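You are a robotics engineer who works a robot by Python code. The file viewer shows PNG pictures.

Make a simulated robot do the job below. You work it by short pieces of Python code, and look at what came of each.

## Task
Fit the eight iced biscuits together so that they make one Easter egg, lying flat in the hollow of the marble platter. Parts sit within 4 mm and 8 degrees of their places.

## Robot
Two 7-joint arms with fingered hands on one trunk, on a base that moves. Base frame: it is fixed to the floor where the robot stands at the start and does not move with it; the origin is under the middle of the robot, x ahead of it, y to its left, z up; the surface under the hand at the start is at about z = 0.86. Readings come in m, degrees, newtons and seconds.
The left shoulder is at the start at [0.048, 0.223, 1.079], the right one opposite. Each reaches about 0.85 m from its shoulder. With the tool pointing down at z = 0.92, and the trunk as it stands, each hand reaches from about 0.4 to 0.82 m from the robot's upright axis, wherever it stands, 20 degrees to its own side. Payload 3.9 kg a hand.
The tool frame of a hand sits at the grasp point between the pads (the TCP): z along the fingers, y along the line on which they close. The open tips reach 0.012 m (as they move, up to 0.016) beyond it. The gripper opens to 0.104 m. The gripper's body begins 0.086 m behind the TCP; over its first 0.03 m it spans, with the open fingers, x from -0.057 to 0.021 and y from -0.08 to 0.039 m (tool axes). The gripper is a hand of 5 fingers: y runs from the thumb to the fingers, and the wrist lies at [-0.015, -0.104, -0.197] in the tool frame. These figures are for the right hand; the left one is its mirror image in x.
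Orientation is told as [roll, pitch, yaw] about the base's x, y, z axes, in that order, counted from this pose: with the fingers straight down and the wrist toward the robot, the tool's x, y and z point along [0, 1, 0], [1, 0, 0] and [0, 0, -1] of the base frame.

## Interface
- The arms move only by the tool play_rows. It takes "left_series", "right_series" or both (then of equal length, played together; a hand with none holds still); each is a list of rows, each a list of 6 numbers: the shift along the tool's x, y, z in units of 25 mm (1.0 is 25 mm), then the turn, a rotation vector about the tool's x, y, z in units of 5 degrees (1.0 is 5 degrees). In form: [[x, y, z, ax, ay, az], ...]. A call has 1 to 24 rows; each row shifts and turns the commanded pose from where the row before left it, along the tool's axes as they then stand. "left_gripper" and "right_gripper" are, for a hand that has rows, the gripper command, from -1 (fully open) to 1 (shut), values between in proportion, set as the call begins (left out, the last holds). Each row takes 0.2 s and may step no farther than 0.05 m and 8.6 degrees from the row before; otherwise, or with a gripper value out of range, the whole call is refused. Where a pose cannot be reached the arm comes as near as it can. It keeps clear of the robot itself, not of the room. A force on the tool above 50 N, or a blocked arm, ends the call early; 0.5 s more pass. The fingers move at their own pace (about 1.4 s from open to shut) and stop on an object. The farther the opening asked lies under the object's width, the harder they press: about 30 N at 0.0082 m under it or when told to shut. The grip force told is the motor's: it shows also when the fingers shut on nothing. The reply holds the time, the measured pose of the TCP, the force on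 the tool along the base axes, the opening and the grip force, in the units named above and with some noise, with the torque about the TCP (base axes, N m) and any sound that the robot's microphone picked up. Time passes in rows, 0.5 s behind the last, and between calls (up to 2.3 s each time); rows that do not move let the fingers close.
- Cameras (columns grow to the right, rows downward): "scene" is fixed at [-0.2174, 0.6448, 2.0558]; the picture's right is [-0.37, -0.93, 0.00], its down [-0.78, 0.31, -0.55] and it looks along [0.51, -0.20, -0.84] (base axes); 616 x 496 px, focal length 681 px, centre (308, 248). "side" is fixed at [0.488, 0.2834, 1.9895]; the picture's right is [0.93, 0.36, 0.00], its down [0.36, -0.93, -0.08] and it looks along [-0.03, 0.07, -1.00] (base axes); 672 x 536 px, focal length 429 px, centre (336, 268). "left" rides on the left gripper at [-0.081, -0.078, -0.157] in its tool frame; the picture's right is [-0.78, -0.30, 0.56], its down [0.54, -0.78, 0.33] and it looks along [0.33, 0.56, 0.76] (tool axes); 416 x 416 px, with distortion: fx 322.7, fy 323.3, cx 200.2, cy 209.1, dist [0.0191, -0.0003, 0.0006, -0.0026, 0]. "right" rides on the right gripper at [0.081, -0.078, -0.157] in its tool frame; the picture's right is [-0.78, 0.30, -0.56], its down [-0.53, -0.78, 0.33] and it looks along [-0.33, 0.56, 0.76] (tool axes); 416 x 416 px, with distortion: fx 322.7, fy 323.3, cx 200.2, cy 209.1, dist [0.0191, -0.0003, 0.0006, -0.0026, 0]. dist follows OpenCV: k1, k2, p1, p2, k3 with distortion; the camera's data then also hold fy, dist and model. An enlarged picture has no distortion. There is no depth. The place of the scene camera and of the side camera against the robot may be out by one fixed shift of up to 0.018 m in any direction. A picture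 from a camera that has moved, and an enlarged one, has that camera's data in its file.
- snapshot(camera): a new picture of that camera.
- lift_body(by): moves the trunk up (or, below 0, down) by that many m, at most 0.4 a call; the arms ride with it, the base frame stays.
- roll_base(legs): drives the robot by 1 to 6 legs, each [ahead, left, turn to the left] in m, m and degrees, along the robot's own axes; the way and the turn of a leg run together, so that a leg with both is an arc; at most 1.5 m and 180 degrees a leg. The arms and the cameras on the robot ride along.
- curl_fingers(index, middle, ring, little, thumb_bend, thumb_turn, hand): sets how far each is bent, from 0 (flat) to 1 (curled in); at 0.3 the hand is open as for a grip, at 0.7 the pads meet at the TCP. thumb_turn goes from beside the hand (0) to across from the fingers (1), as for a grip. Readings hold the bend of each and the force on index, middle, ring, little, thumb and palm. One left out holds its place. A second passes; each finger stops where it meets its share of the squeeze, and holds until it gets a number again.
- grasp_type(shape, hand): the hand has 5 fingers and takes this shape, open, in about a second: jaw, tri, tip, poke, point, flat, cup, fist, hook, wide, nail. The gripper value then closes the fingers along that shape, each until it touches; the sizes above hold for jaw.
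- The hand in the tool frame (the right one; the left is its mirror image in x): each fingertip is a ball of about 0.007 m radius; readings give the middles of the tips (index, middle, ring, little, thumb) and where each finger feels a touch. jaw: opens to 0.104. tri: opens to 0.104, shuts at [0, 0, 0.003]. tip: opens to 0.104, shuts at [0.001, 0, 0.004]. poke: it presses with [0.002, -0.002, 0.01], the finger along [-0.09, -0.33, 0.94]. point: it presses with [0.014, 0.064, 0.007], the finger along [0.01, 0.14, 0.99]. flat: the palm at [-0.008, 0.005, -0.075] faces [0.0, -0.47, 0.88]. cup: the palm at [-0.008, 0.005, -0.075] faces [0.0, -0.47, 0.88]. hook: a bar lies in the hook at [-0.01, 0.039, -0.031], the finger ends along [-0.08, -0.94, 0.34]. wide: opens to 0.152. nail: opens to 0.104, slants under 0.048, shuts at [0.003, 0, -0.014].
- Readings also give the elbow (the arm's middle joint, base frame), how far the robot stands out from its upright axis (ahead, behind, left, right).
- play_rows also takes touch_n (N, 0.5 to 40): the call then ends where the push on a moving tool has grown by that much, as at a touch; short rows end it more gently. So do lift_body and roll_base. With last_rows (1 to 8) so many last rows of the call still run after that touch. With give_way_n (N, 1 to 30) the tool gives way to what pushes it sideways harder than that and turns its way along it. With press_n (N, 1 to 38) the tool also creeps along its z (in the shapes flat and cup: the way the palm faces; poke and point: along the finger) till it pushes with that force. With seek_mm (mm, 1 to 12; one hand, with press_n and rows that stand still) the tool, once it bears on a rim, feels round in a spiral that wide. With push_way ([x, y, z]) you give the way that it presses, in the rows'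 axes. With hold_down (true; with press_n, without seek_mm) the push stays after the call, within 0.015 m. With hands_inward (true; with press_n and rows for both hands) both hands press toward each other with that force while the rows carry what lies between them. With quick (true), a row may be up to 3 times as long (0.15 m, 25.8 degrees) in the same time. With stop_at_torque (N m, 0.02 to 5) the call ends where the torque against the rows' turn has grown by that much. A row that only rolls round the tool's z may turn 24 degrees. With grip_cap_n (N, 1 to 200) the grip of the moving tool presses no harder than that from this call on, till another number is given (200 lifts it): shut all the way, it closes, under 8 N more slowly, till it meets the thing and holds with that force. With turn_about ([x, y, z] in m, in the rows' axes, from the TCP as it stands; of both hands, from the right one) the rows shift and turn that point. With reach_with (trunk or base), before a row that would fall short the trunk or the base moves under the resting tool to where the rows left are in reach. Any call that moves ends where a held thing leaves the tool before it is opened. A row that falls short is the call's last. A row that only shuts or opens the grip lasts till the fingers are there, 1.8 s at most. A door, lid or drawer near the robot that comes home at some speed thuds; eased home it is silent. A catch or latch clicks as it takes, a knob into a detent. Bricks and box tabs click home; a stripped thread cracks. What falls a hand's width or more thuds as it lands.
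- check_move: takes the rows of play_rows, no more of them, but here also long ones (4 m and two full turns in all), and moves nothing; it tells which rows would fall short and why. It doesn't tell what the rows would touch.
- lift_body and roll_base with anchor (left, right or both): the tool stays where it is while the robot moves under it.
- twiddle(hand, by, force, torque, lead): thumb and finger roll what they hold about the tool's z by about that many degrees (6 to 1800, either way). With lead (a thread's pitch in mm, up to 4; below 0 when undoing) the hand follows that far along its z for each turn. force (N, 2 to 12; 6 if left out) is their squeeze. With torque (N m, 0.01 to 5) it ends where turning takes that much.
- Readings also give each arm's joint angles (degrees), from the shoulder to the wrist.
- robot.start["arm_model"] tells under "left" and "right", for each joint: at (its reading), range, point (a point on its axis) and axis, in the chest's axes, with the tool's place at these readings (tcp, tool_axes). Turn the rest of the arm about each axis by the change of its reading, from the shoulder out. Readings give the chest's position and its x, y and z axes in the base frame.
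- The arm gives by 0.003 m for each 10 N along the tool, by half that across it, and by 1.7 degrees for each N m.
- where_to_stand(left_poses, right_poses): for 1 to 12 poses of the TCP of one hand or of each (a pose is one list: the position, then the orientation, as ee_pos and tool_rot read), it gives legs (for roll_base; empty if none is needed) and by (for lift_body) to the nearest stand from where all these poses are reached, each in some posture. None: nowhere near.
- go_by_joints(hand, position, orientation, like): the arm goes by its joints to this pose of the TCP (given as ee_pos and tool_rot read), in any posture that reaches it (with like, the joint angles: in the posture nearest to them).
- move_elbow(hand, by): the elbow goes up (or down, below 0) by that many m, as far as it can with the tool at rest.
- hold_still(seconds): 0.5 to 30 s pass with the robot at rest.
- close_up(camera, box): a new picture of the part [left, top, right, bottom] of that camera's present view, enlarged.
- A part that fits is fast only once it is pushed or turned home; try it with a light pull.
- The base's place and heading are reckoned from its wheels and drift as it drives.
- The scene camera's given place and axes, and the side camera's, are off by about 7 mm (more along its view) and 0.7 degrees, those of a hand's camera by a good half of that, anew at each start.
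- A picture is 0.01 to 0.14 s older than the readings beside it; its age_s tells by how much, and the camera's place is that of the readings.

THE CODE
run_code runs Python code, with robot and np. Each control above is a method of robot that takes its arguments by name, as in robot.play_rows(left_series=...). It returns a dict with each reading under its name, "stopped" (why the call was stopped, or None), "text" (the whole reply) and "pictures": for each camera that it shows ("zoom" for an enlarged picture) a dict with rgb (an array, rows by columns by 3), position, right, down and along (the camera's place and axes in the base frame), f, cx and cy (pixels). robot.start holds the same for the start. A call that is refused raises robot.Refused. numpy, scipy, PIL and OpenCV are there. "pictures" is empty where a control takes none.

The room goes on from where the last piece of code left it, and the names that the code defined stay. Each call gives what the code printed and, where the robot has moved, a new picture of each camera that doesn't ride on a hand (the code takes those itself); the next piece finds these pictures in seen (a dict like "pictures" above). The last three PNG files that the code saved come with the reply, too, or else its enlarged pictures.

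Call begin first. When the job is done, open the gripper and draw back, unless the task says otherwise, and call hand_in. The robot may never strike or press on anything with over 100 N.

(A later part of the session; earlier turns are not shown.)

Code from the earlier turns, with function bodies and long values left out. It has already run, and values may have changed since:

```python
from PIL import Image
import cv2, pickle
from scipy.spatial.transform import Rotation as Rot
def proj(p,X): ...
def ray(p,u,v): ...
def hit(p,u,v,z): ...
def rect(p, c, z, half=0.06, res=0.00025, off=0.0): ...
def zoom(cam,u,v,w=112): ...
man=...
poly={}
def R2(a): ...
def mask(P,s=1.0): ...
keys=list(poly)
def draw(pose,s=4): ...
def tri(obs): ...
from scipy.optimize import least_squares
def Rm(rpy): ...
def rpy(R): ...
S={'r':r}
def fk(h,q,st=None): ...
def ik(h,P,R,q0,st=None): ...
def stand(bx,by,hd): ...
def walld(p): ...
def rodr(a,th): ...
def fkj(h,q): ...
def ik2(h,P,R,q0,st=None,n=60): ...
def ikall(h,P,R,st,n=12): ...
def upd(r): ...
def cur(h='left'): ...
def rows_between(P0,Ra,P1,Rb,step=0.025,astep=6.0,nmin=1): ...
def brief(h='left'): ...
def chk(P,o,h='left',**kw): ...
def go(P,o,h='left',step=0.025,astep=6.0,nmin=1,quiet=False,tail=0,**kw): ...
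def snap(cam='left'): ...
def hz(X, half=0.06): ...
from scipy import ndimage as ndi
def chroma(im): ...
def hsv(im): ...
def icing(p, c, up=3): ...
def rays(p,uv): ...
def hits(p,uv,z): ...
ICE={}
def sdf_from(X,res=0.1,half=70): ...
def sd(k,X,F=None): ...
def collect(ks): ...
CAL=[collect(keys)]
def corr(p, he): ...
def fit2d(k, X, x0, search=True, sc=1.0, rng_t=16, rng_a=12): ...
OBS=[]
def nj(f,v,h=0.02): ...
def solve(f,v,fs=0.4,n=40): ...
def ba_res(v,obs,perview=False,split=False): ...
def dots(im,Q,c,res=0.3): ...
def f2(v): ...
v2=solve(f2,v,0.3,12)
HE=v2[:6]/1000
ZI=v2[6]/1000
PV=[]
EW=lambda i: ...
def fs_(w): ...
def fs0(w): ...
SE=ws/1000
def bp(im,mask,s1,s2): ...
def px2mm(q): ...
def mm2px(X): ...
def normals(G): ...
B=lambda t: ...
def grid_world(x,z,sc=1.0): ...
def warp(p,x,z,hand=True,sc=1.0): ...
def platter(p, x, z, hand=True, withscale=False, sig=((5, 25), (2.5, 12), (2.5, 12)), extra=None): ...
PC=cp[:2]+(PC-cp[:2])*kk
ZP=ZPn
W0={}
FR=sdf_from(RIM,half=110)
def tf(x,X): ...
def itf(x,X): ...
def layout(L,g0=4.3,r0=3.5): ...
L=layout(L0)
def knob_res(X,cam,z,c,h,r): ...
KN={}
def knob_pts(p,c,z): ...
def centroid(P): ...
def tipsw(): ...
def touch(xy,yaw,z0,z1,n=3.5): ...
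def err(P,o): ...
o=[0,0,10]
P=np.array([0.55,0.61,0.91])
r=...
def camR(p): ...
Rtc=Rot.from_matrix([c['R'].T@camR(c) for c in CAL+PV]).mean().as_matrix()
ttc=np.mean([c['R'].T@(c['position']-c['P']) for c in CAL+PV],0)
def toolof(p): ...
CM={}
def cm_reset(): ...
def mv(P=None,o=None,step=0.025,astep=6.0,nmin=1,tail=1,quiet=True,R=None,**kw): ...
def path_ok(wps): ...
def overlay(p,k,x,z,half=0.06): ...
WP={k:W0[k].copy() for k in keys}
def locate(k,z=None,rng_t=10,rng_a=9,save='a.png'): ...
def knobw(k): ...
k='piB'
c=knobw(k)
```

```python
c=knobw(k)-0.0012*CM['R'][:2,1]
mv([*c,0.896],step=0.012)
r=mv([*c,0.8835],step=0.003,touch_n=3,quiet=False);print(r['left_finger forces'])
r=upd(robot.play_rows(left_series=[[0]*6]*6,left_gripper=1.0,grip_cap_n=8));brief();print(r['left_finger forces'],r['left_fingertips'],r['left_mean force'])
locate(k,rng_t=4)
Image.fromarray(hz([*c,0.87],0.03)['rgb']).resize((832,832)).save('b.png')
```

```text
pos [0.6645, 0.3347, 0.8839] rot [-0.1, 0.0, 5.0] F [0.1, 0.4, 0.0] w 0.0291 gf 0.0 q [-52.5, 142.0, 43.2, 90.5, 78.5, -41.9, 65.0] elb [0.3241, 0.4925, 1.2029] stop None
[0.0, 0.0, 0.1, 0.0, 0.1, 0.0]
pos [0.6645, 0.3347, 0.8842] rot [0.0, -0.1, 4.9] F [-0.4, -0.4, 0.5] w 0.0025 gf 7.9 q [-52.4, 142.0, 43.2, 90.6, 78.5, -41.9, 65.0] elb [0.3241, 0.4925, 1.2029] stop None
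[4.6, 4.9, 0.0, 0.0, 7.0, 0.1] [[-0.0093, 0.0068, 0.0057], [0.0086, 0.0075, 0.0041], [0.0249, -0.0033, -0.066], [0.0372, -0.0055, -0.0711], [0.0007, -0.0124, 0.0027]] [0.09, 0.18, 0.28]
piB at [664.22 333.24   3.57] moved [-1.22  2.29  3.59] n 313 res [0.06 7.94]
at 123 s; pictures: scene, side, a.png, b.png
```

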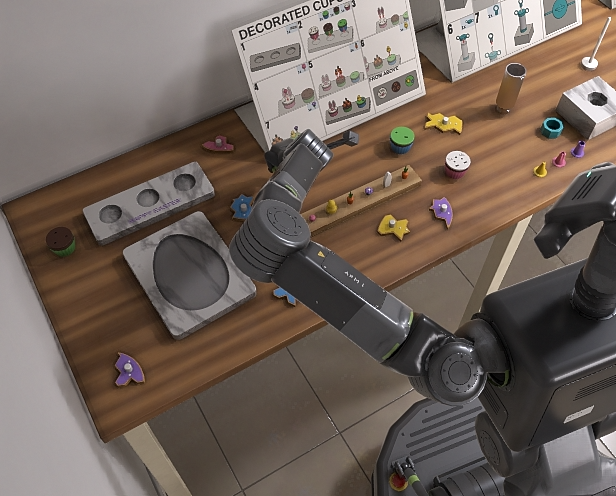

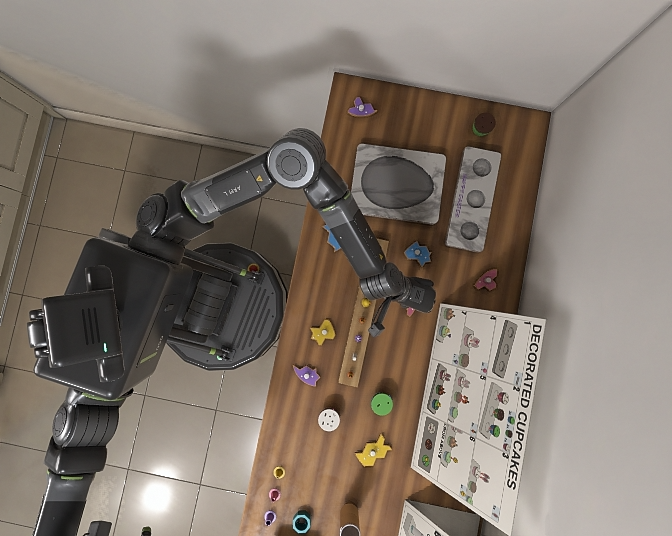

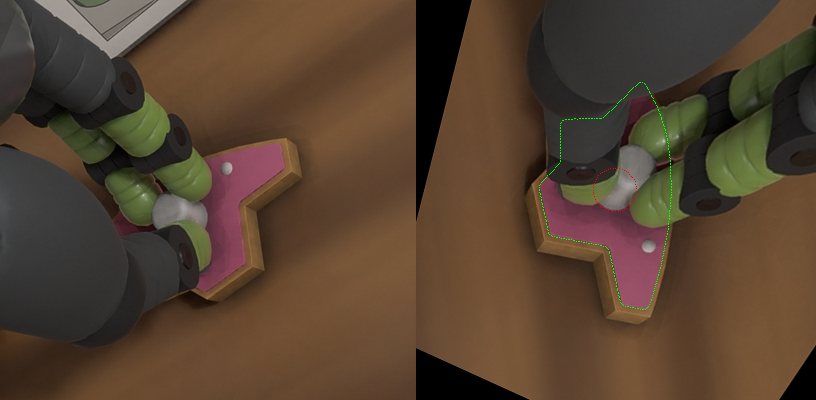

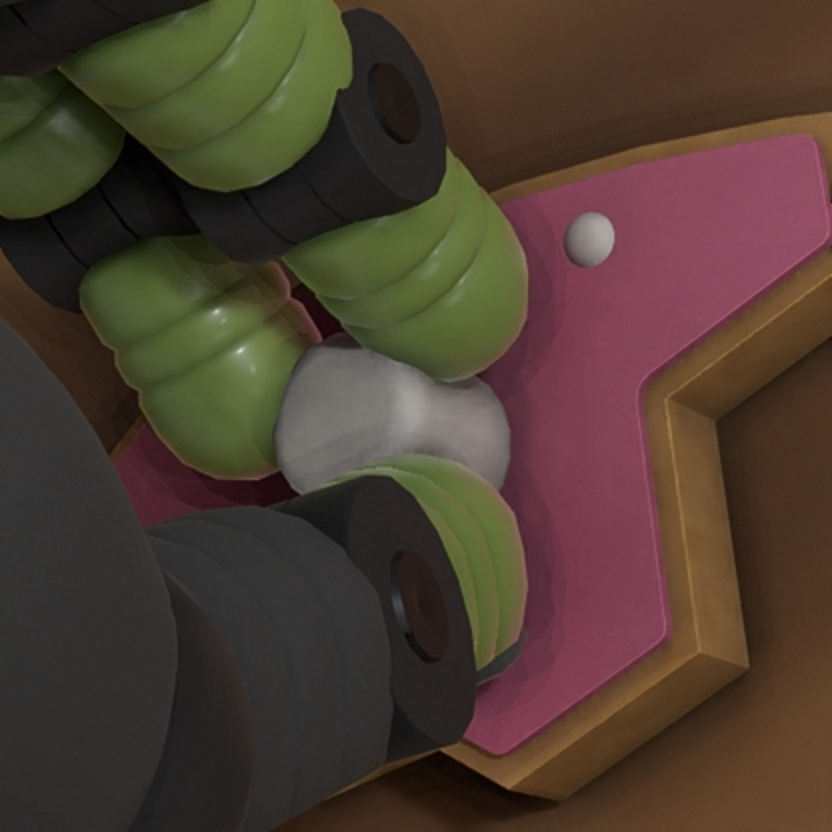

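```python
def T6(v):
    # v: x,y (mm), yaw (deg), z (mm), tilt about x, y (deg)
    R=cv2.Rodrigues(np.radians([v[4],v[5],0.]))[0]@Rot.from_euler('z',v[2],degrees=True).as_matrix()
    return np.array([v[0],v[1],v[3]]),R
def v6(t,R):
    n=R[:,2];ax=np.cross([0,0,1],n);s=np.linalg.norm(ax);rv=ax/max(s,1e-12)*np.arcsin(min(s,1))
    Rz=cv2.Rodrigues(-rv)[0]@R
    return np.array([t[0],t[1],np.degrees(np.arctan2(Rz[1,0],Rz[0,0])),t[2],np.degrees(rv[0]),np.degrees(rv[1])])
def local(p,D,v):
    t,R=T6(v);o=(p['position']*1000-t)@R;d=D@R
    return (o+(-o[2]/d[:,2])[:,None]*d)[:,:2]
def edge_pts(p,c):
    uv,m=icing(p,c)
    if len(uv)==0:return uv
    H,Sa,V=hsv(cv2.GaussianBlur(p['rgb'],(0,0),0.7))
    bad=((H>66)&(H<130)&(Sa>0.3))|(Sa<0.16)
    bad=ndi.binary_dilation(ndi.binary_opening(bad,iterations=1),iterations=4)
    return uv[~bad[uv[:,1].astype(int),uv[:,0].astype(int)]]
def fit6(k,p,v0,sig=(0.5,1.0,1.0),gate=3.0,uv=None):
    uv=edge_pts(p,k[:2]) if uv is None else uv;D=rays(p,uv);v=np.r_[v0,0.]
    for gt,fs in ((gate,0.6),(1.0,0.2),(0.5,0.12)):
        ok=abs(sd(k,local(p,D,v[:6]))-v[6])<gt
        if ok.sum()<40:return None,dict(n=int(ok.sum()))
        f=lambda w:np.r_[sd(k,local(p,D[ok],w[:6]))-w[6],0.25*(w[3:6]-v0[3:6])/np.array(sig),2*w[6]]
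        v=least_squares(f,v,jac=lambda w:nj(f,w),loss='soft_l1',f_scale=fs,max_nfev=30).x
    e=f(v)[:-4];J=nj(f,v);C=np.linalg.inv(J.T@J)*0.25**2
    return v[:6],dict(n=int(ok.sum()),of=len(uv),res=round(float(np.median(abs(e))),3),off=round(v[6],2),sd=np.sqrt(np.diag(C))[:6].round(2))
IH={}
def set_ih(k,raw,v):
    P,R=toolof(raw);t,Rp=T6(v);IH.update(k=k,t=R.T@(t-P*1000),R=R.T@Rp)
def ih_world(P,R): return v6(P*1000+R@IH['t'],R@IH['R'])
def draw6(p,k,v):
    t,R=T6(v);im=cv2.resize(p['rgb'],(832,832),interpolation=cv2.INTER_CUBIC)
    for u,w in proj(p,(np.c_[ICE[k],np.zeros(len(ICE[k]))]@R.T+t)/1000)*2:
        if 0<=u<832 and 0<=w<832:im[int(w),int(u)]=(0,255,0)
    return im
def held(sig=(1,3,3),save='a.png',gate=3.0):
    k=IH['k'];P,R=cur();v=ih_world(P,R)
    raw=hz(np.array([v[0],v[1],v[3]])/1000,0.052);p=corr(raw,HE);v0=ih_world(*toolof(raw))
    v,i=fit6(k,p,v0,sig,gate)
    if save:Image.fromarray(draw6(p,k,v if v is not None else v0)).save(save)
    if v is None:print('held: no fit',i);return None
    set_ih(k,raw,v);print('held',v.round(2),'change',(v-v0).round(2),i);return v
raw=hz([*c,0.86],0.055);set_ih(k,raw,np.r_[WP[k],ZI*1000,0,0])
held(sig=(2,4,4),save=None)
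mv([*CM['P'][:2],0.905],step=0.006,quiet=False);held(sig=(2,4,4))
print(S['r']['left_finger forces'],IH)
```

```text
held [664.23 333.38   3.93 859.77   0.08   1.6 ] change [ 0.01  0.14  0.36 -0.13  0.08  1.6 ] {'n': 328, 'of': 402, 'res': 0.028, 'off': np.float64(0.17), 'sd': array([0.13, 0.16, 0.19, 0.32, 0.26, 0.3 ])}
pos [0.6634, 0.3333, 0.9053] rot [-0.1, -0.1, 5.0] F [-0.3, -0.1, -0.9] w 0.0025 gf 7.4 q [-50.3, 141.7, 43.9, 90.5, 81.5, -43.6, 62.3] elb [0.3216, 0.4962, 1.2104] stop None
held [664.71 331.56   2.36 881.62  -1.77   1.51] change [ 0.03 -0.78 -1.52  0.21 -1.95 -0.09] {'n': 330, 'of': 382, 'res': 0.028, 'off': np.float64(0.17), 'sd': array([0.13, 0.17, 0.19, 0.33, 0.26, 0.27])}
[4.6, 5.8, 0.0, 0.0, 8.4, 0.1] {'k': 'piB', 't': array([-2.31357003, -0.10640571, 23.79097233]), 'R': array([[-0.0466339 ,  0.99850405,  0.02854705],
       [ 0.99848128,  0.04575557,  0.03068475],
       [ 0.02933266,  0.02993464, -0.99912137]])}
at 125 s; pictures: scene, side, a.png
```

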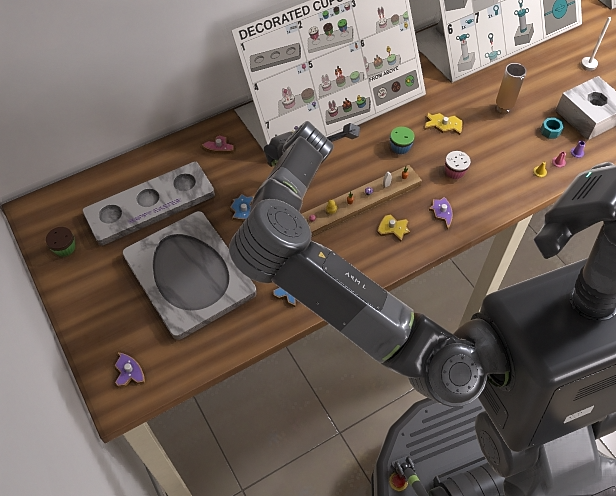

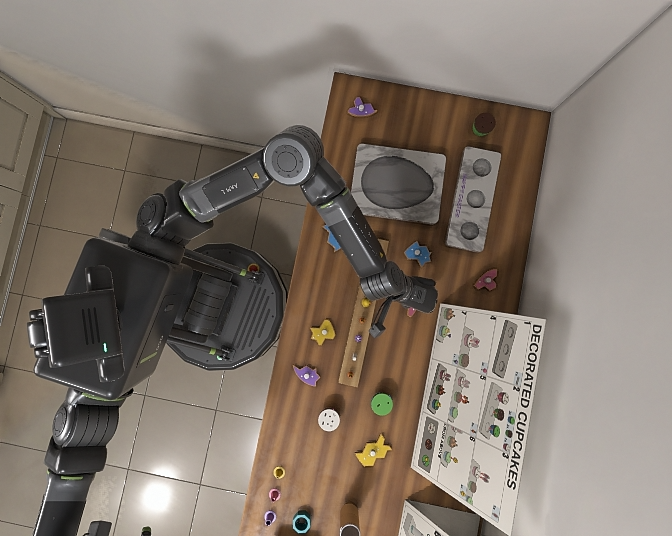

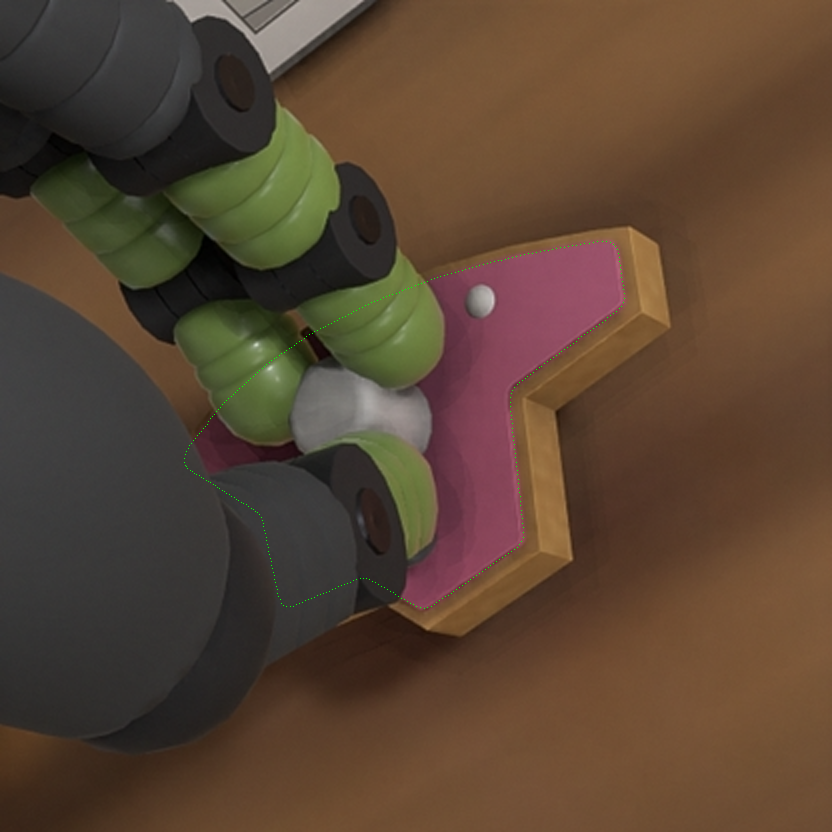

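```python
XPL=np.array([*PC*1000,0.]);ZS=0.8764
def comp(a,b): return np.r_[tf(a,b[None,:2])[0],a[2]+b[2]]
def rel(a,b): return np.r_[itf(a,b[None,:2])[0],(b[2]-a[2]+180)%360-180]
def tool_for(xw,z):
    t,R=T6([xw[0],xw[1],xw[2],z*1000,0,0]);Rt=R@IH['R'].T
    return (t-Rt@IH['t'])/1000,Rt
def see_platter(c=None,half=0.10,quiet=False):
    global XPL
    P,R=cur();c=np.r_[P[:2]-0.02*R[:2,0],ZP] if c is None else c
    p=corr(hz(c,half),HE)
    x,i=platter(p,XPL,ZP,withscale=True,sig=((5,25),(2.5,12)))
    if x is None or i['cc']<0.8:print('platter fit poor',x,i);return None,p
    cam=p['position']*1000;xs=np.r_[cam[:2]+(x[:2]-cam[:2])/i['sc'],x[2]];z=cam[2]-(cam[2]-ZP*1000)/i['sc']
    if not quiet:print('platter',xs.round(2),'z',z.round(2),i)
    XPL=xs;S['zp']=z/1000;return xs,p
def carry_to(xw,z,zt=0.985):
    P,R=tool_for(xw,z);o=rpy(R)
    wps=[([*CM['P'][:2],zt],rpy(CM['R'])),([*P[:2],zt],o),(P,o)]
    if not path_ok(wps+[(tool_for(xw,ZS)[0],o)]):return False
    mv(*wps[0],step=0.015);mv(*wps[1],step=0.018,astep=5);mv(*wps[2],step=0.015,quiet=False);return True
tg=L[k]+[0,0,0]
carry_to(comp(XPL,tg),0.895)
v=held();x,pp=see_platter();print('rel',(rel(XPL,v[:3])-tg).round(2))
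Image.fromarray(pp['rgb']).resize((832,832)).save('b.png')
```

```text
pos [0.5917, 0.6014, 0.9185] rot [1.6, -1.8, -27.6] F [-0.5, 0.1, 0.9] w 0.0025 gf 8.1 q [-53.0, 108.9, 54.5, 68.1, 125.1, -54.7, -42.7] elb [0.2012, 0.6079, 1.1272] stop None
held [591.31 599.21 -30.12 895.04   0.15  -0.21] change [ 0.05  0.    0.06  0.17  0.22 -0.29] {'n': 316, 'of': 361, 'res': 0.032, 'off': np.float64(0.13), 'sd': array([0.2 , 0.1 , 0.26, 0.31, 0.53, 0.43])}
platter [524.02 612.81   0.06] z 873.38 {'n': 51350, 'cc': 0.929, 'sc': np.float64(1.0019)}
rel [ 0.17 -3.14  0.18]
at 132 s; pictures: scene, side, a.png, b.png
```

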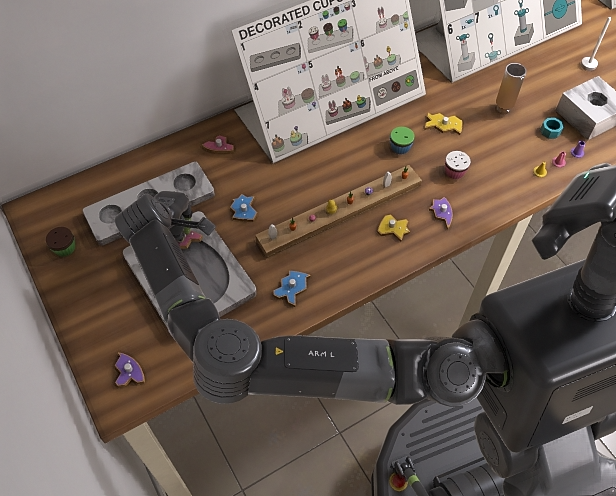

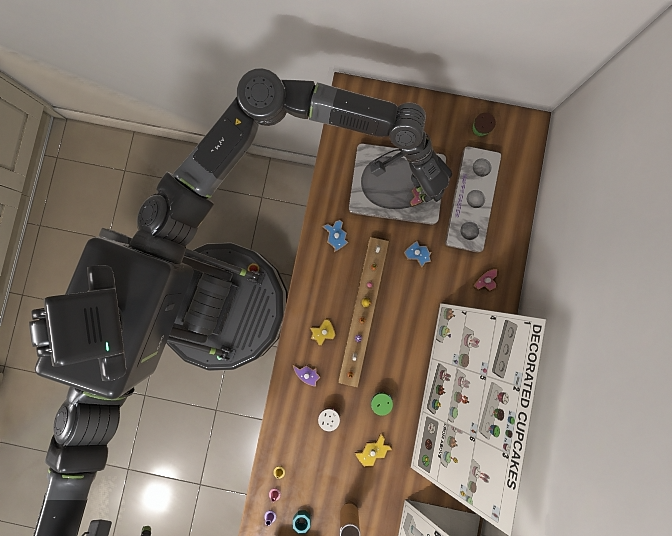

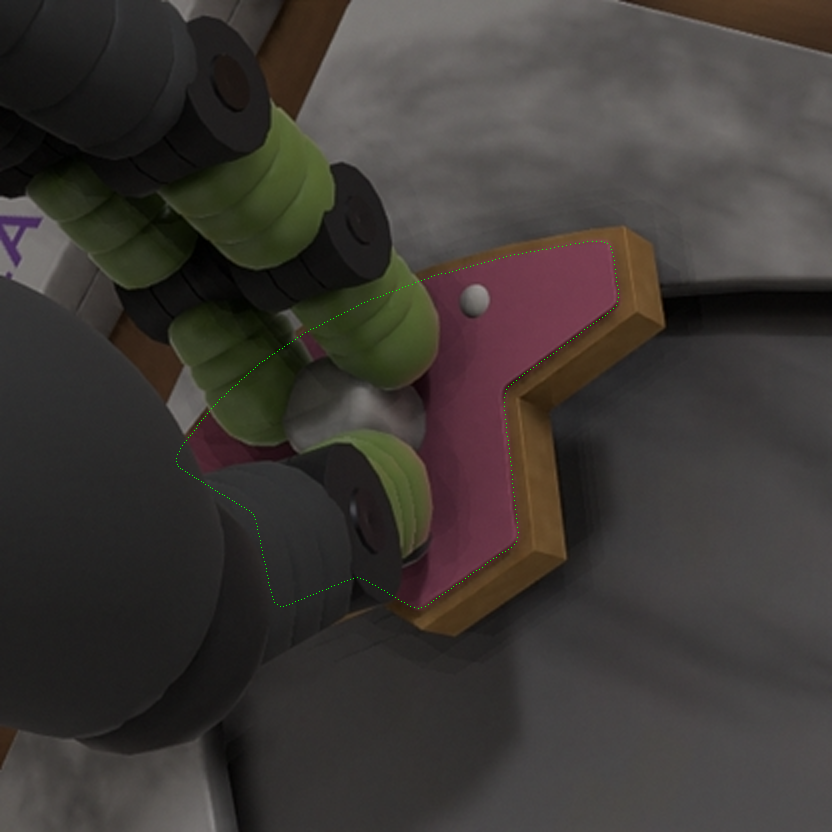

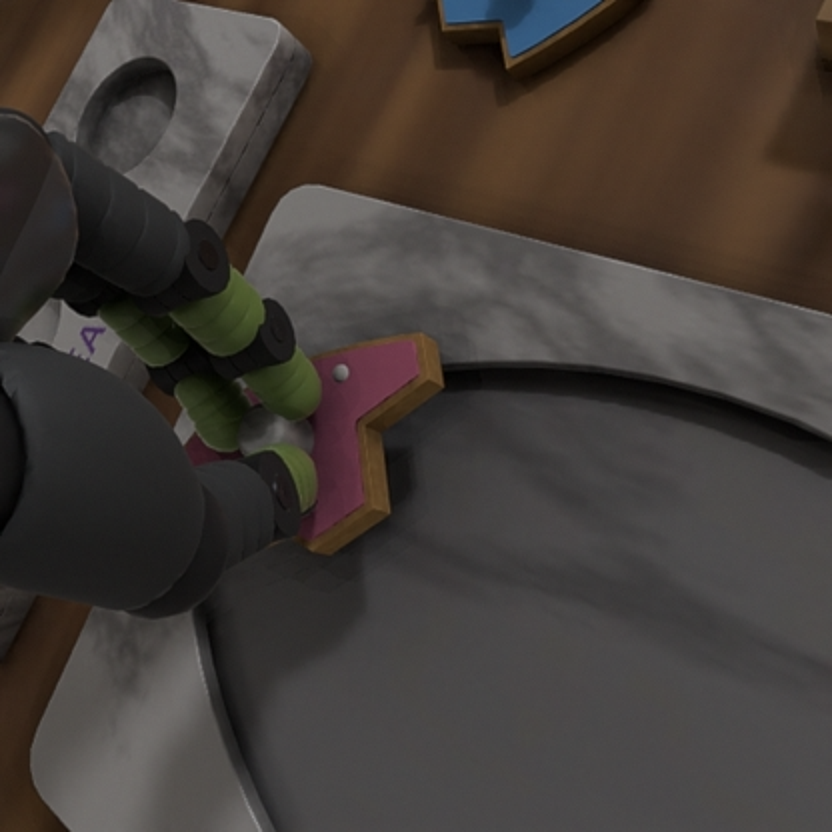

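```python
INS=1.5
def refine(k):
    nv=len(man[k][0]);P=poly[k];V=P[:nv];X=ICE[k];lines=[]
    for i in range(nv-1):
        a,b=V[i],V[i+1];l=np.linalg.norm(b-a);t=(b-a)/l;n=np.array([t[1],-t[0]])
        Xn=normals(X);Xn=Xn*np.sign(np.mean(np.sum(Xn*(X-X.mean(0)),1)))
        s=(X-a)@t;d=(X-a)@n
        ok=(s>-1)&(s<l+1)&(d<0.3)&(d>-3)&(Xn@n>0.96)
        if ok.sum()>=4:
            c=X[ok].mean(0)
            if np.ptp(s[ok])>4:
                t2=np.linalg.svd(X[ok]-c)[2][0];t=t2*np.sign(t2@t);n=np.array([t[1],-t[0]])
            lines.append((c+INS*n,t))
        else:lines.append(((a+b)/2,t));print(k,'edge',i,'kept',round(l,1))
    def isect(l1,l2):
        s=np.linalg.solve(np.stack([l1[1],-l2[1]],1),l2[0]-l1[0]);return l1[0]+s[0]*l1[1]
    A=np.vstack([P[nv-1:],P[:1]]);a,b=A[0],A[-1];t=(b-a)/np.linalg.norm(b-a);n=np.array([t[1],-t[0]])
    f0=np.polyfit((A-a)@t,(A-a)@n,min(3,len(A)-1));s=(X-a)@t;d=(X-a)@n
    ok=(abs(d-np.polyval(f0,s)+INS)<1.3)&(Xn@n>0.6)&(s>4)&(s<np.linalg.norm(b-a)-4)
    f1=np.polyfit(s[ok],d[ok],4 if np.ptp(s[ok])>45 else 2)
    ss=np.linspace(-6,np.linalg.norm(b-a)+6,400);C=a+ss[:,None]*t+np.polyval(f1,ss)[:,None]*n
    T=np.gradient(C,axis=0);T/=np.linalg.norm(T,axis=1)[:,None];C=C+INS*np.stack([T[:,1],-T[:,0]],1)
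    cr=lambda l,Q:abs((Q-l[0])@np.array([l[1][1],-l[1][0]]))
    i0=cr(lines[-1],C[:110]).argmin();i1=290+cr(lines[0],C[290:]).argmin()
    return np.vstack([C[i1]]+[isect(lines[i],lines[i+1]) for i in range(nv-2)]+[C[i0:i1-3:8]])
def dense(P,ds=1.0):
    return np.vstack([np.linspace(a,b,max(1,int(np.linalg.norm(b-a)/ds)),endpoint=False) for a,b in zip(P,np.roll(P,-1,0))])
OUT={k_:refine(k_) for k_ in keys};OD={k_:dense(OUT[k_]) for k_ in keys};OF={k_:sdf_from(OUT[k_]) for k_ in keys}
poly0=dict(poly)
def gaps(Lx,a,others=None):
    g={'rim':-sd(None,tf(Lx[a],OD[a]),FR).max()}
    for b in (Lx if others is None else others):
        if b==a:continue
        d=min(sd(None,itf(Lx[b],tf(Lx[a],OD[a])),OF[b]).min(),sd(None,itf(Lx[a],tf(Lx[b],OD[b])),OF[a]).min())
        if d<6:g[b]=d
    return {n:round(float(x),2) for n,x in g.items()}
for a in keys:print(a,gaps(L,a))
from scipy.optimize import minimize
NB=[(a,b) for a in keys for b in gaps(L,a) if b!='rim']
def spread(Lx,free,rimgap=0.45):
    def f(v):
        Q=dict(Lx);Q.update({a:v[3*i:3*i+3] for i,a in enumerate(free)});out=[]
        for a,b in NB:
            if a in free or b in free: out.append(np.exp(-np.minimum(sd(None,itf(Q[b],tf(Q[a],OD[a])),OF[b]),8)/0.7))
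        for a in free: out.append(3*np.maximum(0,sd(None,tf(Q[a],OD[a]),FR)+rimgap))
        return np.concatenate(out)
    v=np.concatenate([Lx[a] for a in free]);v=least_squares(f,v,jac=lambda w:nj(f,w),max_nfev=60).x
    Q=dict(Lx);Q.update({a:v[3*i:3*i+3] for i,a in enumerate(free)});return Q
LT=spread(L,keys)
for a in keys:print(a,(LT[a]-L[a]).round(2),gaps(LT,a))
poly=OUT
Image.fromarray(draw({a:(np.radians(LT[a][2]),LT[a][:2]) for a in keys})).save('a.png')
tiles=[]
for o_ in [OBS[18],OBS[31]]:
    p=corr(corr(o_['p'],HE),v2[22+6*o_['i']:28+6*o_['i']]/1000);a=o_['k']
    im=rect(p,W0[a][:2]/1000,ZI-0.0006,0.05,0.000125,off=0.5).copy()
    x_,_=fit2d(a,hits(p,o_['uv'],ZI)[:,:2]*1000,W0[a],search=False)
    dots(im,tf(x_,dense(OUT[a],0.3))-W0[a][:2],(0,255,0),0.125);tiles.append(im)
Image.fromarray(np.hstack(tiles)).save('b.png')
```

```text
blB edge 7 kept 5.6
yeB edge 0 kept 1.9
puA {'rim': 1.25, 'yeA': 0.87, 'puB': 0.95, 'yeB': 0.66}
blA {'rim': 1.32, 'blB': 0.92, 'piA': 0.91, 'piB': 0.91, 'yeA': 0.93, 'yeB': 0.95}
blB {'rim': 1.11, 'blA': 0.92, 'piA': 0.73, 'yeB': 0.88}
piA {'rim': 0.73, 'blA': 0.91, 'blB': 0.73, 'piB': 0.89}
piB {'rim': 0.73, 'blA': 0.91, 'piA': 0.89}
yeA {'rim': 1.04, 'puA': 0.87, 'blA': 0.93, 'yeB': 0.68}
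puB {'rim': 1.12, 'puA': 0.95, 'yeB': 0.18}
yeB {'rim': 1.05, 'puA': 0.66, 'blA': 0.95, 'blB': 0.88, 'yeA': 0.68, 'puB': 0.18}
puA [-0.68 -0.59 -0.01] {'rim': 0.39, 'yeA': 1.3, 'puB': 1.26, 'yeB': 0.94}
blA [ 0.45 -0.44 -0.11] {'rim': 0.72, 'blB': 1.64, 'piA': 1.58, 'piB': 1.11, 'yeA': 1.33, 'yeB': 1.23}
blB [-0.08  0.65  0.23] {'rim': 0.49, 'blA': 1.64, 'piA': 1.09, 'yeB': 1.4}
piA [ 0.47  0.61 -0.35] {'rim': 0.33, 'blA': 1.58, 'blB': 1.09, 'piB': 1.44}
piB [ 0.76 -0.2   0.71] {'rim': 0.3, 'blA': 1.11, 'piA': 1.44}
yeA [-0.11 -0.65 -0.14] {'rim': 0.41, 'puA': 1.3, 'blA': 1.33, 'yeB': 1.43}
puB [-1.1  -0.14  0.39] {'rim': 0.41, 'puA': 1.26, 'yeB': 0.88}
yeB [-0.52  0.14  0.23] {'rim': 0.67, 'puA': 0.94, 'blA': 1.23, 'blB': 1.4, 'yeA': 1.43, 'puB': 0.88}
at 132 s; pictures: a.png, b.png
```

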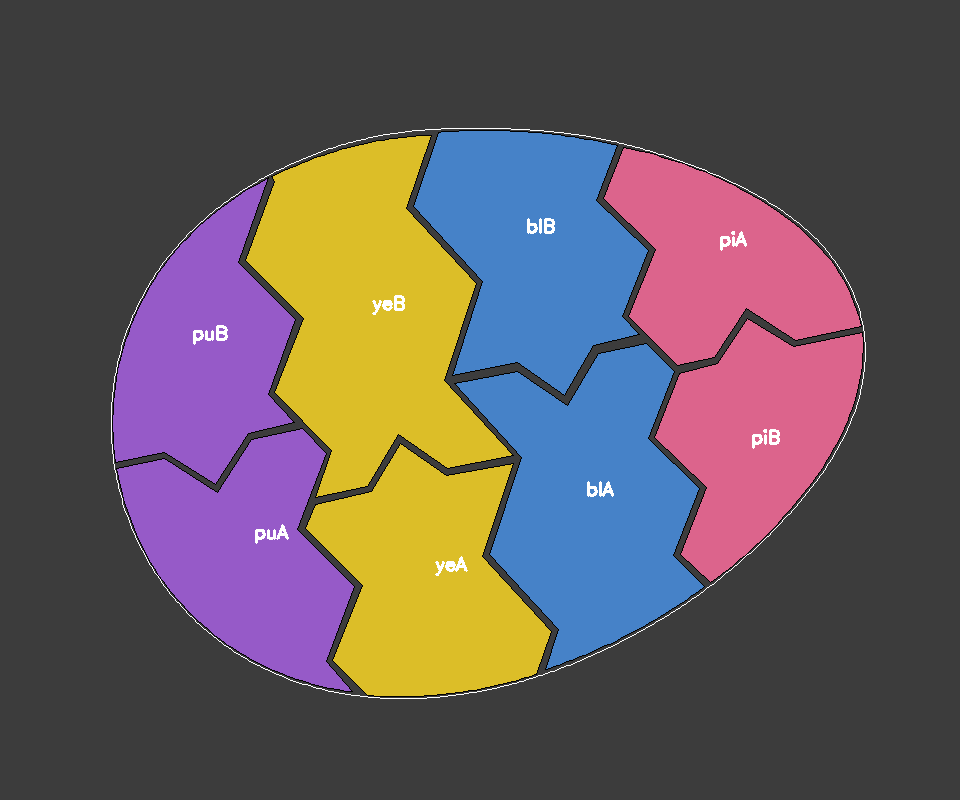

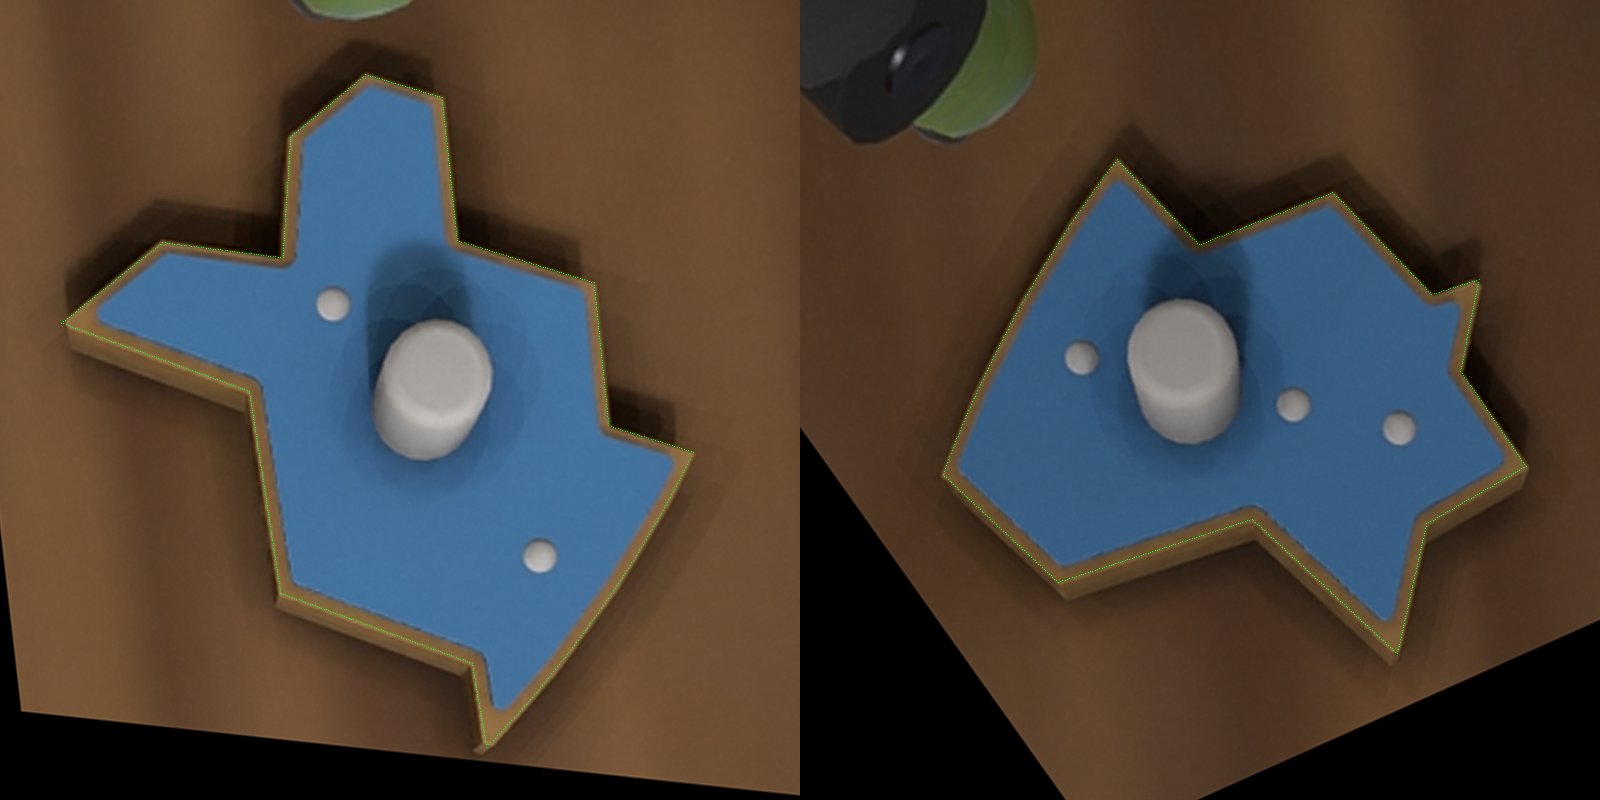

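```python
def aim(tg,z,**kw):
    P,R=tool_for(comp(XPL,tg),z);return mv(P,R=R,**kw)
def now_rel():
    v=ih_world(*cur());return rel(XPL,v[:3]),v
def lower(tg,z1=None,n=2.5,step=0.002):
    z1=ZS-0.003 if z1 is None else z1
    r=aim(tg,z1,step=step,touch_n=n,tail=2);x,v=now_rel()
    print('lower: touch' if r['stopped'] else 'lower: no touch','z %.1f'%v[3],'err',(x-tg).round(2),'F',r['left_ft_force']);return r
tg=LT[k]+[-2.5,2.0,0]
aim(tg,0.887,step=0.005);print((now_rel()[0]-tg).round(2))
lower(tg)
v=held();x,pp=see_platter();print('rel',(rel(XPL,v[:3])-tg).round(2),gaps({k:rel(XPL,v[:3])},k))
upd(robot.hold_still(seconds=0.7));print(S['r']['left_mean force'])
```

```text
[ 1.82 -1.81  0.  ]
lower: touch z 875.1 err [-0.86 -0.57  0.  ] F [0.5, -0.1, 1.3]
held [589.26 603.01 -29.49 875.48   0.63  -0.19] change [-0.02  0.07  0.13  0.19  0.56 -0.08] {'n': 324, 'of': 372, 'res': 0.03, 'off': np.float64(0.12), 'sd': array([0.2 , 0.08, 0.2 , 0.3 , 0.35, 0.2 ])}
platter [524.29 612.61   0.01] z 872.93 {'n': 53901, 'cc': 0.946, 'sc': np.float64(0.9996)}
rel [-0.39 -0.87  0.14] {'rim': 3.04}
[-0.29, 0.18, 0.9]
at 136 s; pictures: scene, side, a.png
```

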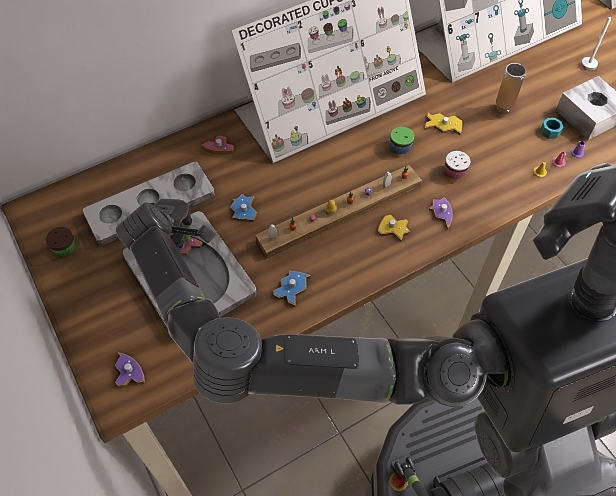

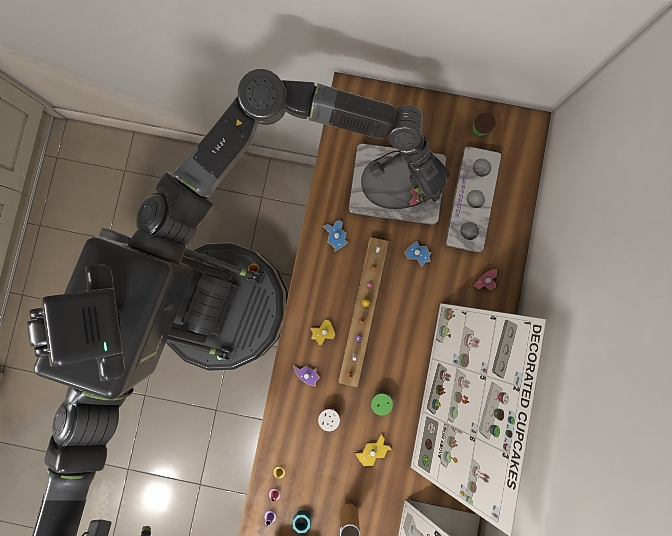

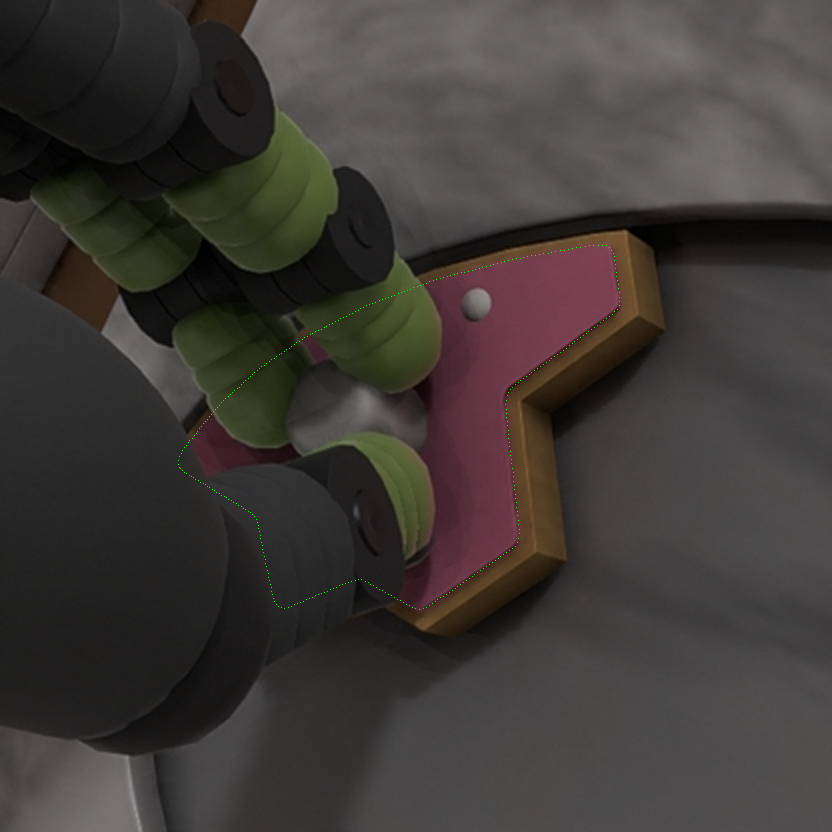

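```python
ZS=0.8755
def nudge(tg,z,**kw):
    P,R=tool_for(comp(XPL,tg),z)
    if np.linalg.norm(P-CM['P'])<0.00035: P=P+[0,0,0.0004*(1 if P[2]>=CM['P'][2] else -1)]
    ang=np.degrees(np.linalg.norm(Rot.from_matrix(R@cur()[1].T).as_rotvec()))
    return mv(P,R=R if ang>0.45 else None,step=0.002,astep=1,tail=1,**kw)
def seat(tg,tol=0.45,tries=14,level=False):
    # slide along the floor till the biscuit is within tol of tg
    k=IH['k']
    for i in range(tries):
        nudge(tg,ZS+0.0002,touch_n=6)
        x,v=now_rel();e=x-tg;F=S['r']['left_ft_force']
        if np.linalg.norm(e[:2])<tol+0.25 or np.linalg.norm(F)>2.5:
            v=held_q();x=rel(XPL,v[:3]);e=x-tg
        print(i,'err',e.round(2),'z %.1f'%v[3],'tilt',v[4:].round(1),'F',F)
        if np.linalg.norm(e[:2])<tol and abs(e[2])<0.6 and v[3]<ZS*1000+1.0:return True
    return False
import io,contextlib
def held_q(**kw):
    with contextlib.redirect_stdout(io.StringIO()): v=held(**kw)
    return v if v is not None else ih_world(*cur())
def release(g=0.62):
    r=upd(robot.play_rows(left_series=[[0]*6]*4,left_gripper=g));print('open',r['left_width'],r['left_finger forces'])
PL={}
def look_placed(ks_,half=0.06,save=None,quiet=False):
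    tiles=[]
    for a in ks_:
        xw=comp(XPL,PL[a]);z=ZS+S['zp']-ZP
        p=corr(hz([*xw[:2]/1000,z],half),HE);uv=edge_pts(p,a[:2])
        if len(uv)<60:print(a,'not seen');continue
        X=hits(p,uv,z)[:,:2]*1000;X=X[abs(sd(a,itf(xw,X)))<2.0]
        if len(X)<60:print(a,'not seen');continue
        x,e=fit2d(a,X,xw,search=False);xr=rel(XPL,x)
        if not quiet:print(a,'placed',xr.round(2),'vs aim',(xr-LT[a]).round(2),'vs before',(xr-PL[a]).round(2),'n',len(X),np.percentile(abs(e),[50,90]).round(2))
        if len(X)>200:PL[a]=xr
        tiles.append(overlay(p,a,x,z))
    if save and tiles:Image.fromarray(np.hstack(tiles)).save(save)
if seat(LT[k]):
    PL[k]=now_rel()[0];release();look_placed([k]);mv([*CM['P'][:2],0.935],step=0.008);see_platter();look_placed([k],save='b.png');print(gaps(PL,k))
```

```text
0 err [-1.06 -0.77  0.08] z 876.2 tilt [ 0.2 -0. ] F [-1.1, 0.2, 0.7]
1 err [-0.52 -0.58  0.17] z 876.3 tilt [-0.  -0.1] F [-0.1, 0.6, -0.3]
2 err [-1.1  -1.37  0.19] z 875.2 tilt [ 0.5 -0.1] F [0.9, 1.0, 3.0]
3 err [-0.61 -0.44  0.16] z 874.5 tilt [ 0.4 -0.1] F [-0.8, -0.1, 1.2]
4 err [1.44 0.64 0.06] z 874.8 tilt [ 0.5 -0.1] F [-0.8, 0.5, 3.0]
5 err [1.64 0.76 0.16] z 874.8 tilt [ 0.5 -0.3] F [-1.1, 0.2, 3.0]
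6 err [1.61 0.8  0.15] z 874.8 tilt [ 0.5 -0.1] F [-1.2, 0.2, 2.0]
7 err [1.68 0.79 0.13] z 874.7 tilt [ 0.5 -0.1] F [-0.6, -0.4, 2.5]
8 err [1.61 0.89 0.15] z 874.7 tilt [ 0.6 -0.2] F [-0.1, -1.0, 3.1]
9 err [ 0.7  -0.58  0.09] z 875.5 tilt [ 0.4 -0.1] F [-0.5, -0.9, 2.3]
10 err [ 0.73 -0.62  0.06] z 875.4 tilt [ 0.2 -0.2] F [-0.8, -0.8, 3.5]
11 err [ 0.66 -0.59  0.08] z 875.5 tilt [ 0.4 -0.2] F [-0.4, 0.1, 2.7]
12 err [ 0.67 -0.58  0.13] z 875.5 tilt [ 0.4 -0.2] F [-0.5, -0.2, 1.9]
13 err [ 0.71 -0.57  0.15] z 875.5 tilt [ 0.5 -0.2] F [-0.9, 0.5, 3.0]
at 145 s; pictures: scene, side, a.png
```

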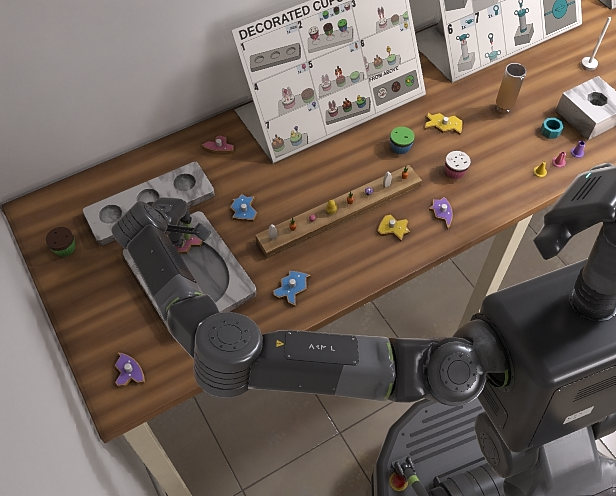

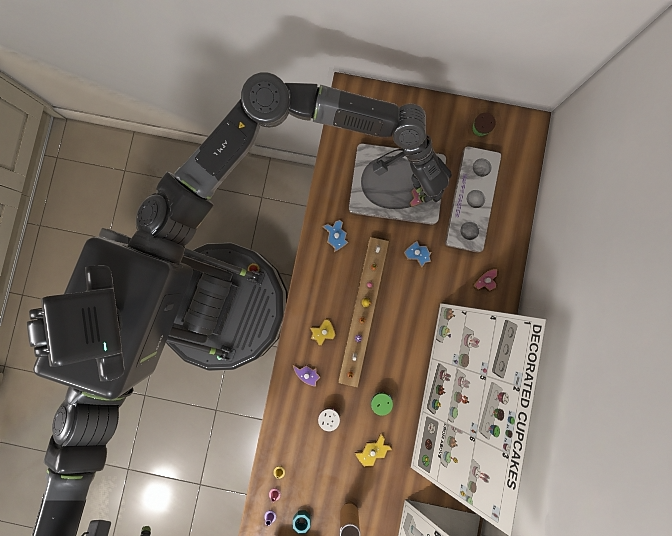

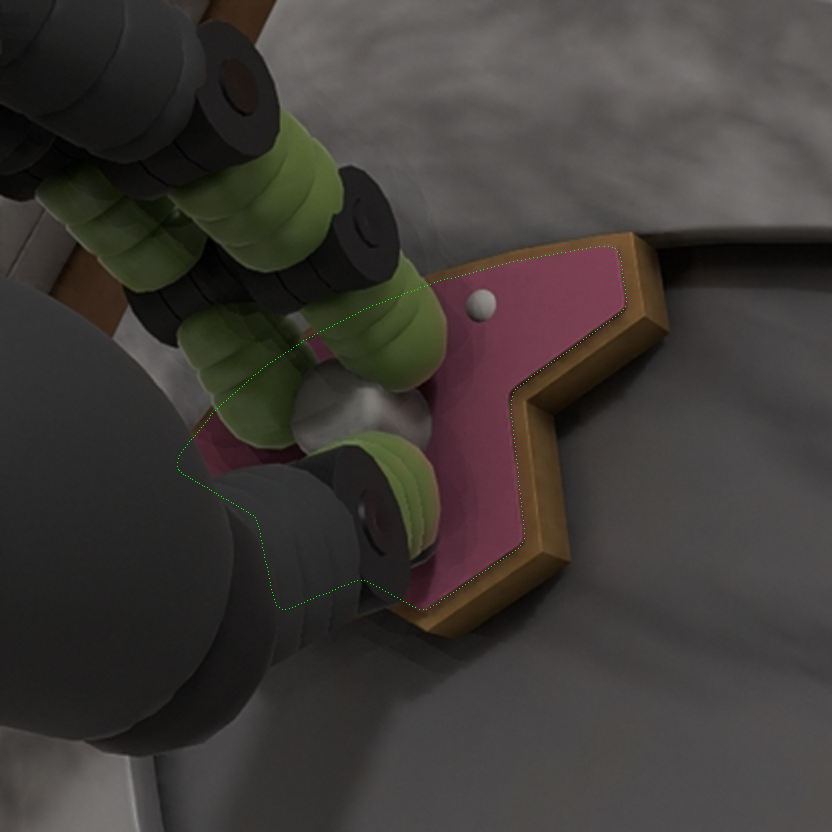

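```python
def side_look(ks_=(),save='c.png',quiet=False):
    p=corr(zoom('side',398,183,112),SE)
    x,i=platter(p,[*PC*1000,0],ZP,hand=False,sig=((3,15),(2.5,12)))
    if not quiet:print('platter by side',None if x is None else (x-[*PC*1000,0]).round(2),i)
    out={};im=rect(p,x[:2]/1000,ZS,(0.115,0.09),0.0002,off=0.5).copy()
    for a in ks_:
        xw=comp(x,PL[a]);uv=edge_pts(p,a[:2])
        X=hits(p,uv,ZS)[:,:2]*1000;X=X[abs(sd(a,itf(xw,X)))<2.0]
        if len(X)<60:print(a,'not seen');continue
        xx,e=fit2d(a,X,xw,search=False);out[a]=rel(x,xx)
        if not quiet:print(a,'side',out[a].round(2),'vs aim',(out[a]-LT[a]).round(2),'vs hand',(out[a]-PL[a]).round(2),'n',len(X),np.percentile(abs(e),[50,90]).round(2))
        dots(im,tf(xx,ICE[a][::2])-x[:2],(0,255,0),0.2)
    if save:Image.fromarray(im).save(save)
    return out
see_platter();v=held();print((rel(XPL,v[:3])-LT[k]).round(2),gaps({k:rel(XPL,v[:3])},k))
PL[k]=rel(XPL,v[:3]);release();look_placed([k]);mv([*CM['P'][:2],0.935],step=0.008);see_platter();look_placed([k],save='b.png');print(gaps(PL,k))
mv([0.60,0.66,0.98],[0,0,-20]);see_platter(np.r_[0.57,0.60,ZP],0.11);look_placed([k],save='b.png');side_look([k])
```

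```text
platter [524.77 611.97   0.01] z 872.78 {'n': 52447, 'cc': 0.938, 'sc': np.float64(0.9988)}
held [592.85 601.3  -29.56 875.45   0.31  -0.16] change [-0.01 -0.02 -0.08 -0.02 -0.18  0.  ] {'n': 325, 'of': 370, 'res': 0.028, 'off': np.float64(0.09), 'sd': array([0.19, 0.07, 0.2 , 0.3 , 0.36, 0.21])}
[0.21 0.05 0.07] {'rim': 0.1}
open 0.0196 [0.0, 0.1, 0.1, 0.0, 0.1, 0.0]
piB placed [ 67.23 -10.94 -29.6 ] vs aim [-0.63 -0.2   0.05] vs before [-0.84 -0.26 -0.02] n 298 [0.06 0.15]
platter [523.76 613.27  -0.01] z 872.01 {'n': 58462, 'cc': 0.949, 'sc': np.float64(0.9954)}
piB placed [ 68.1  -10.39 -29.76] vs aim [ 0.23  0.35 -0.12] vs before [ 0.86  0.56 -0.16] n 443 [0.07 0.21]
{'rim': -0.07}
platter [524.27 612.61  -0.11] z 872.39 {'n': 86426, 'cc': 0.996, 'sc': np.float64(0.9977)}
piB placed [ 68.02 -10.34 -29.56] vs aim [0.15 0.4  0.09] vs before [-0.08  0.05  0.2 ] n 589 [0.1  0.17]
platter by side [ 0.03 -0.   -0.  ] {'n': 176712, 'cc': 0.849, 'sc': 1.0}
piB side [ 67.9  -10.22 -29.5 ] vs aim [0.03 0.52 0.14] vs hand [-0.12  0.12  0.06] n 354 [0.05 0.1 ]
at 149 s; pictures: scene, side, a.png, b.png, c.png
```

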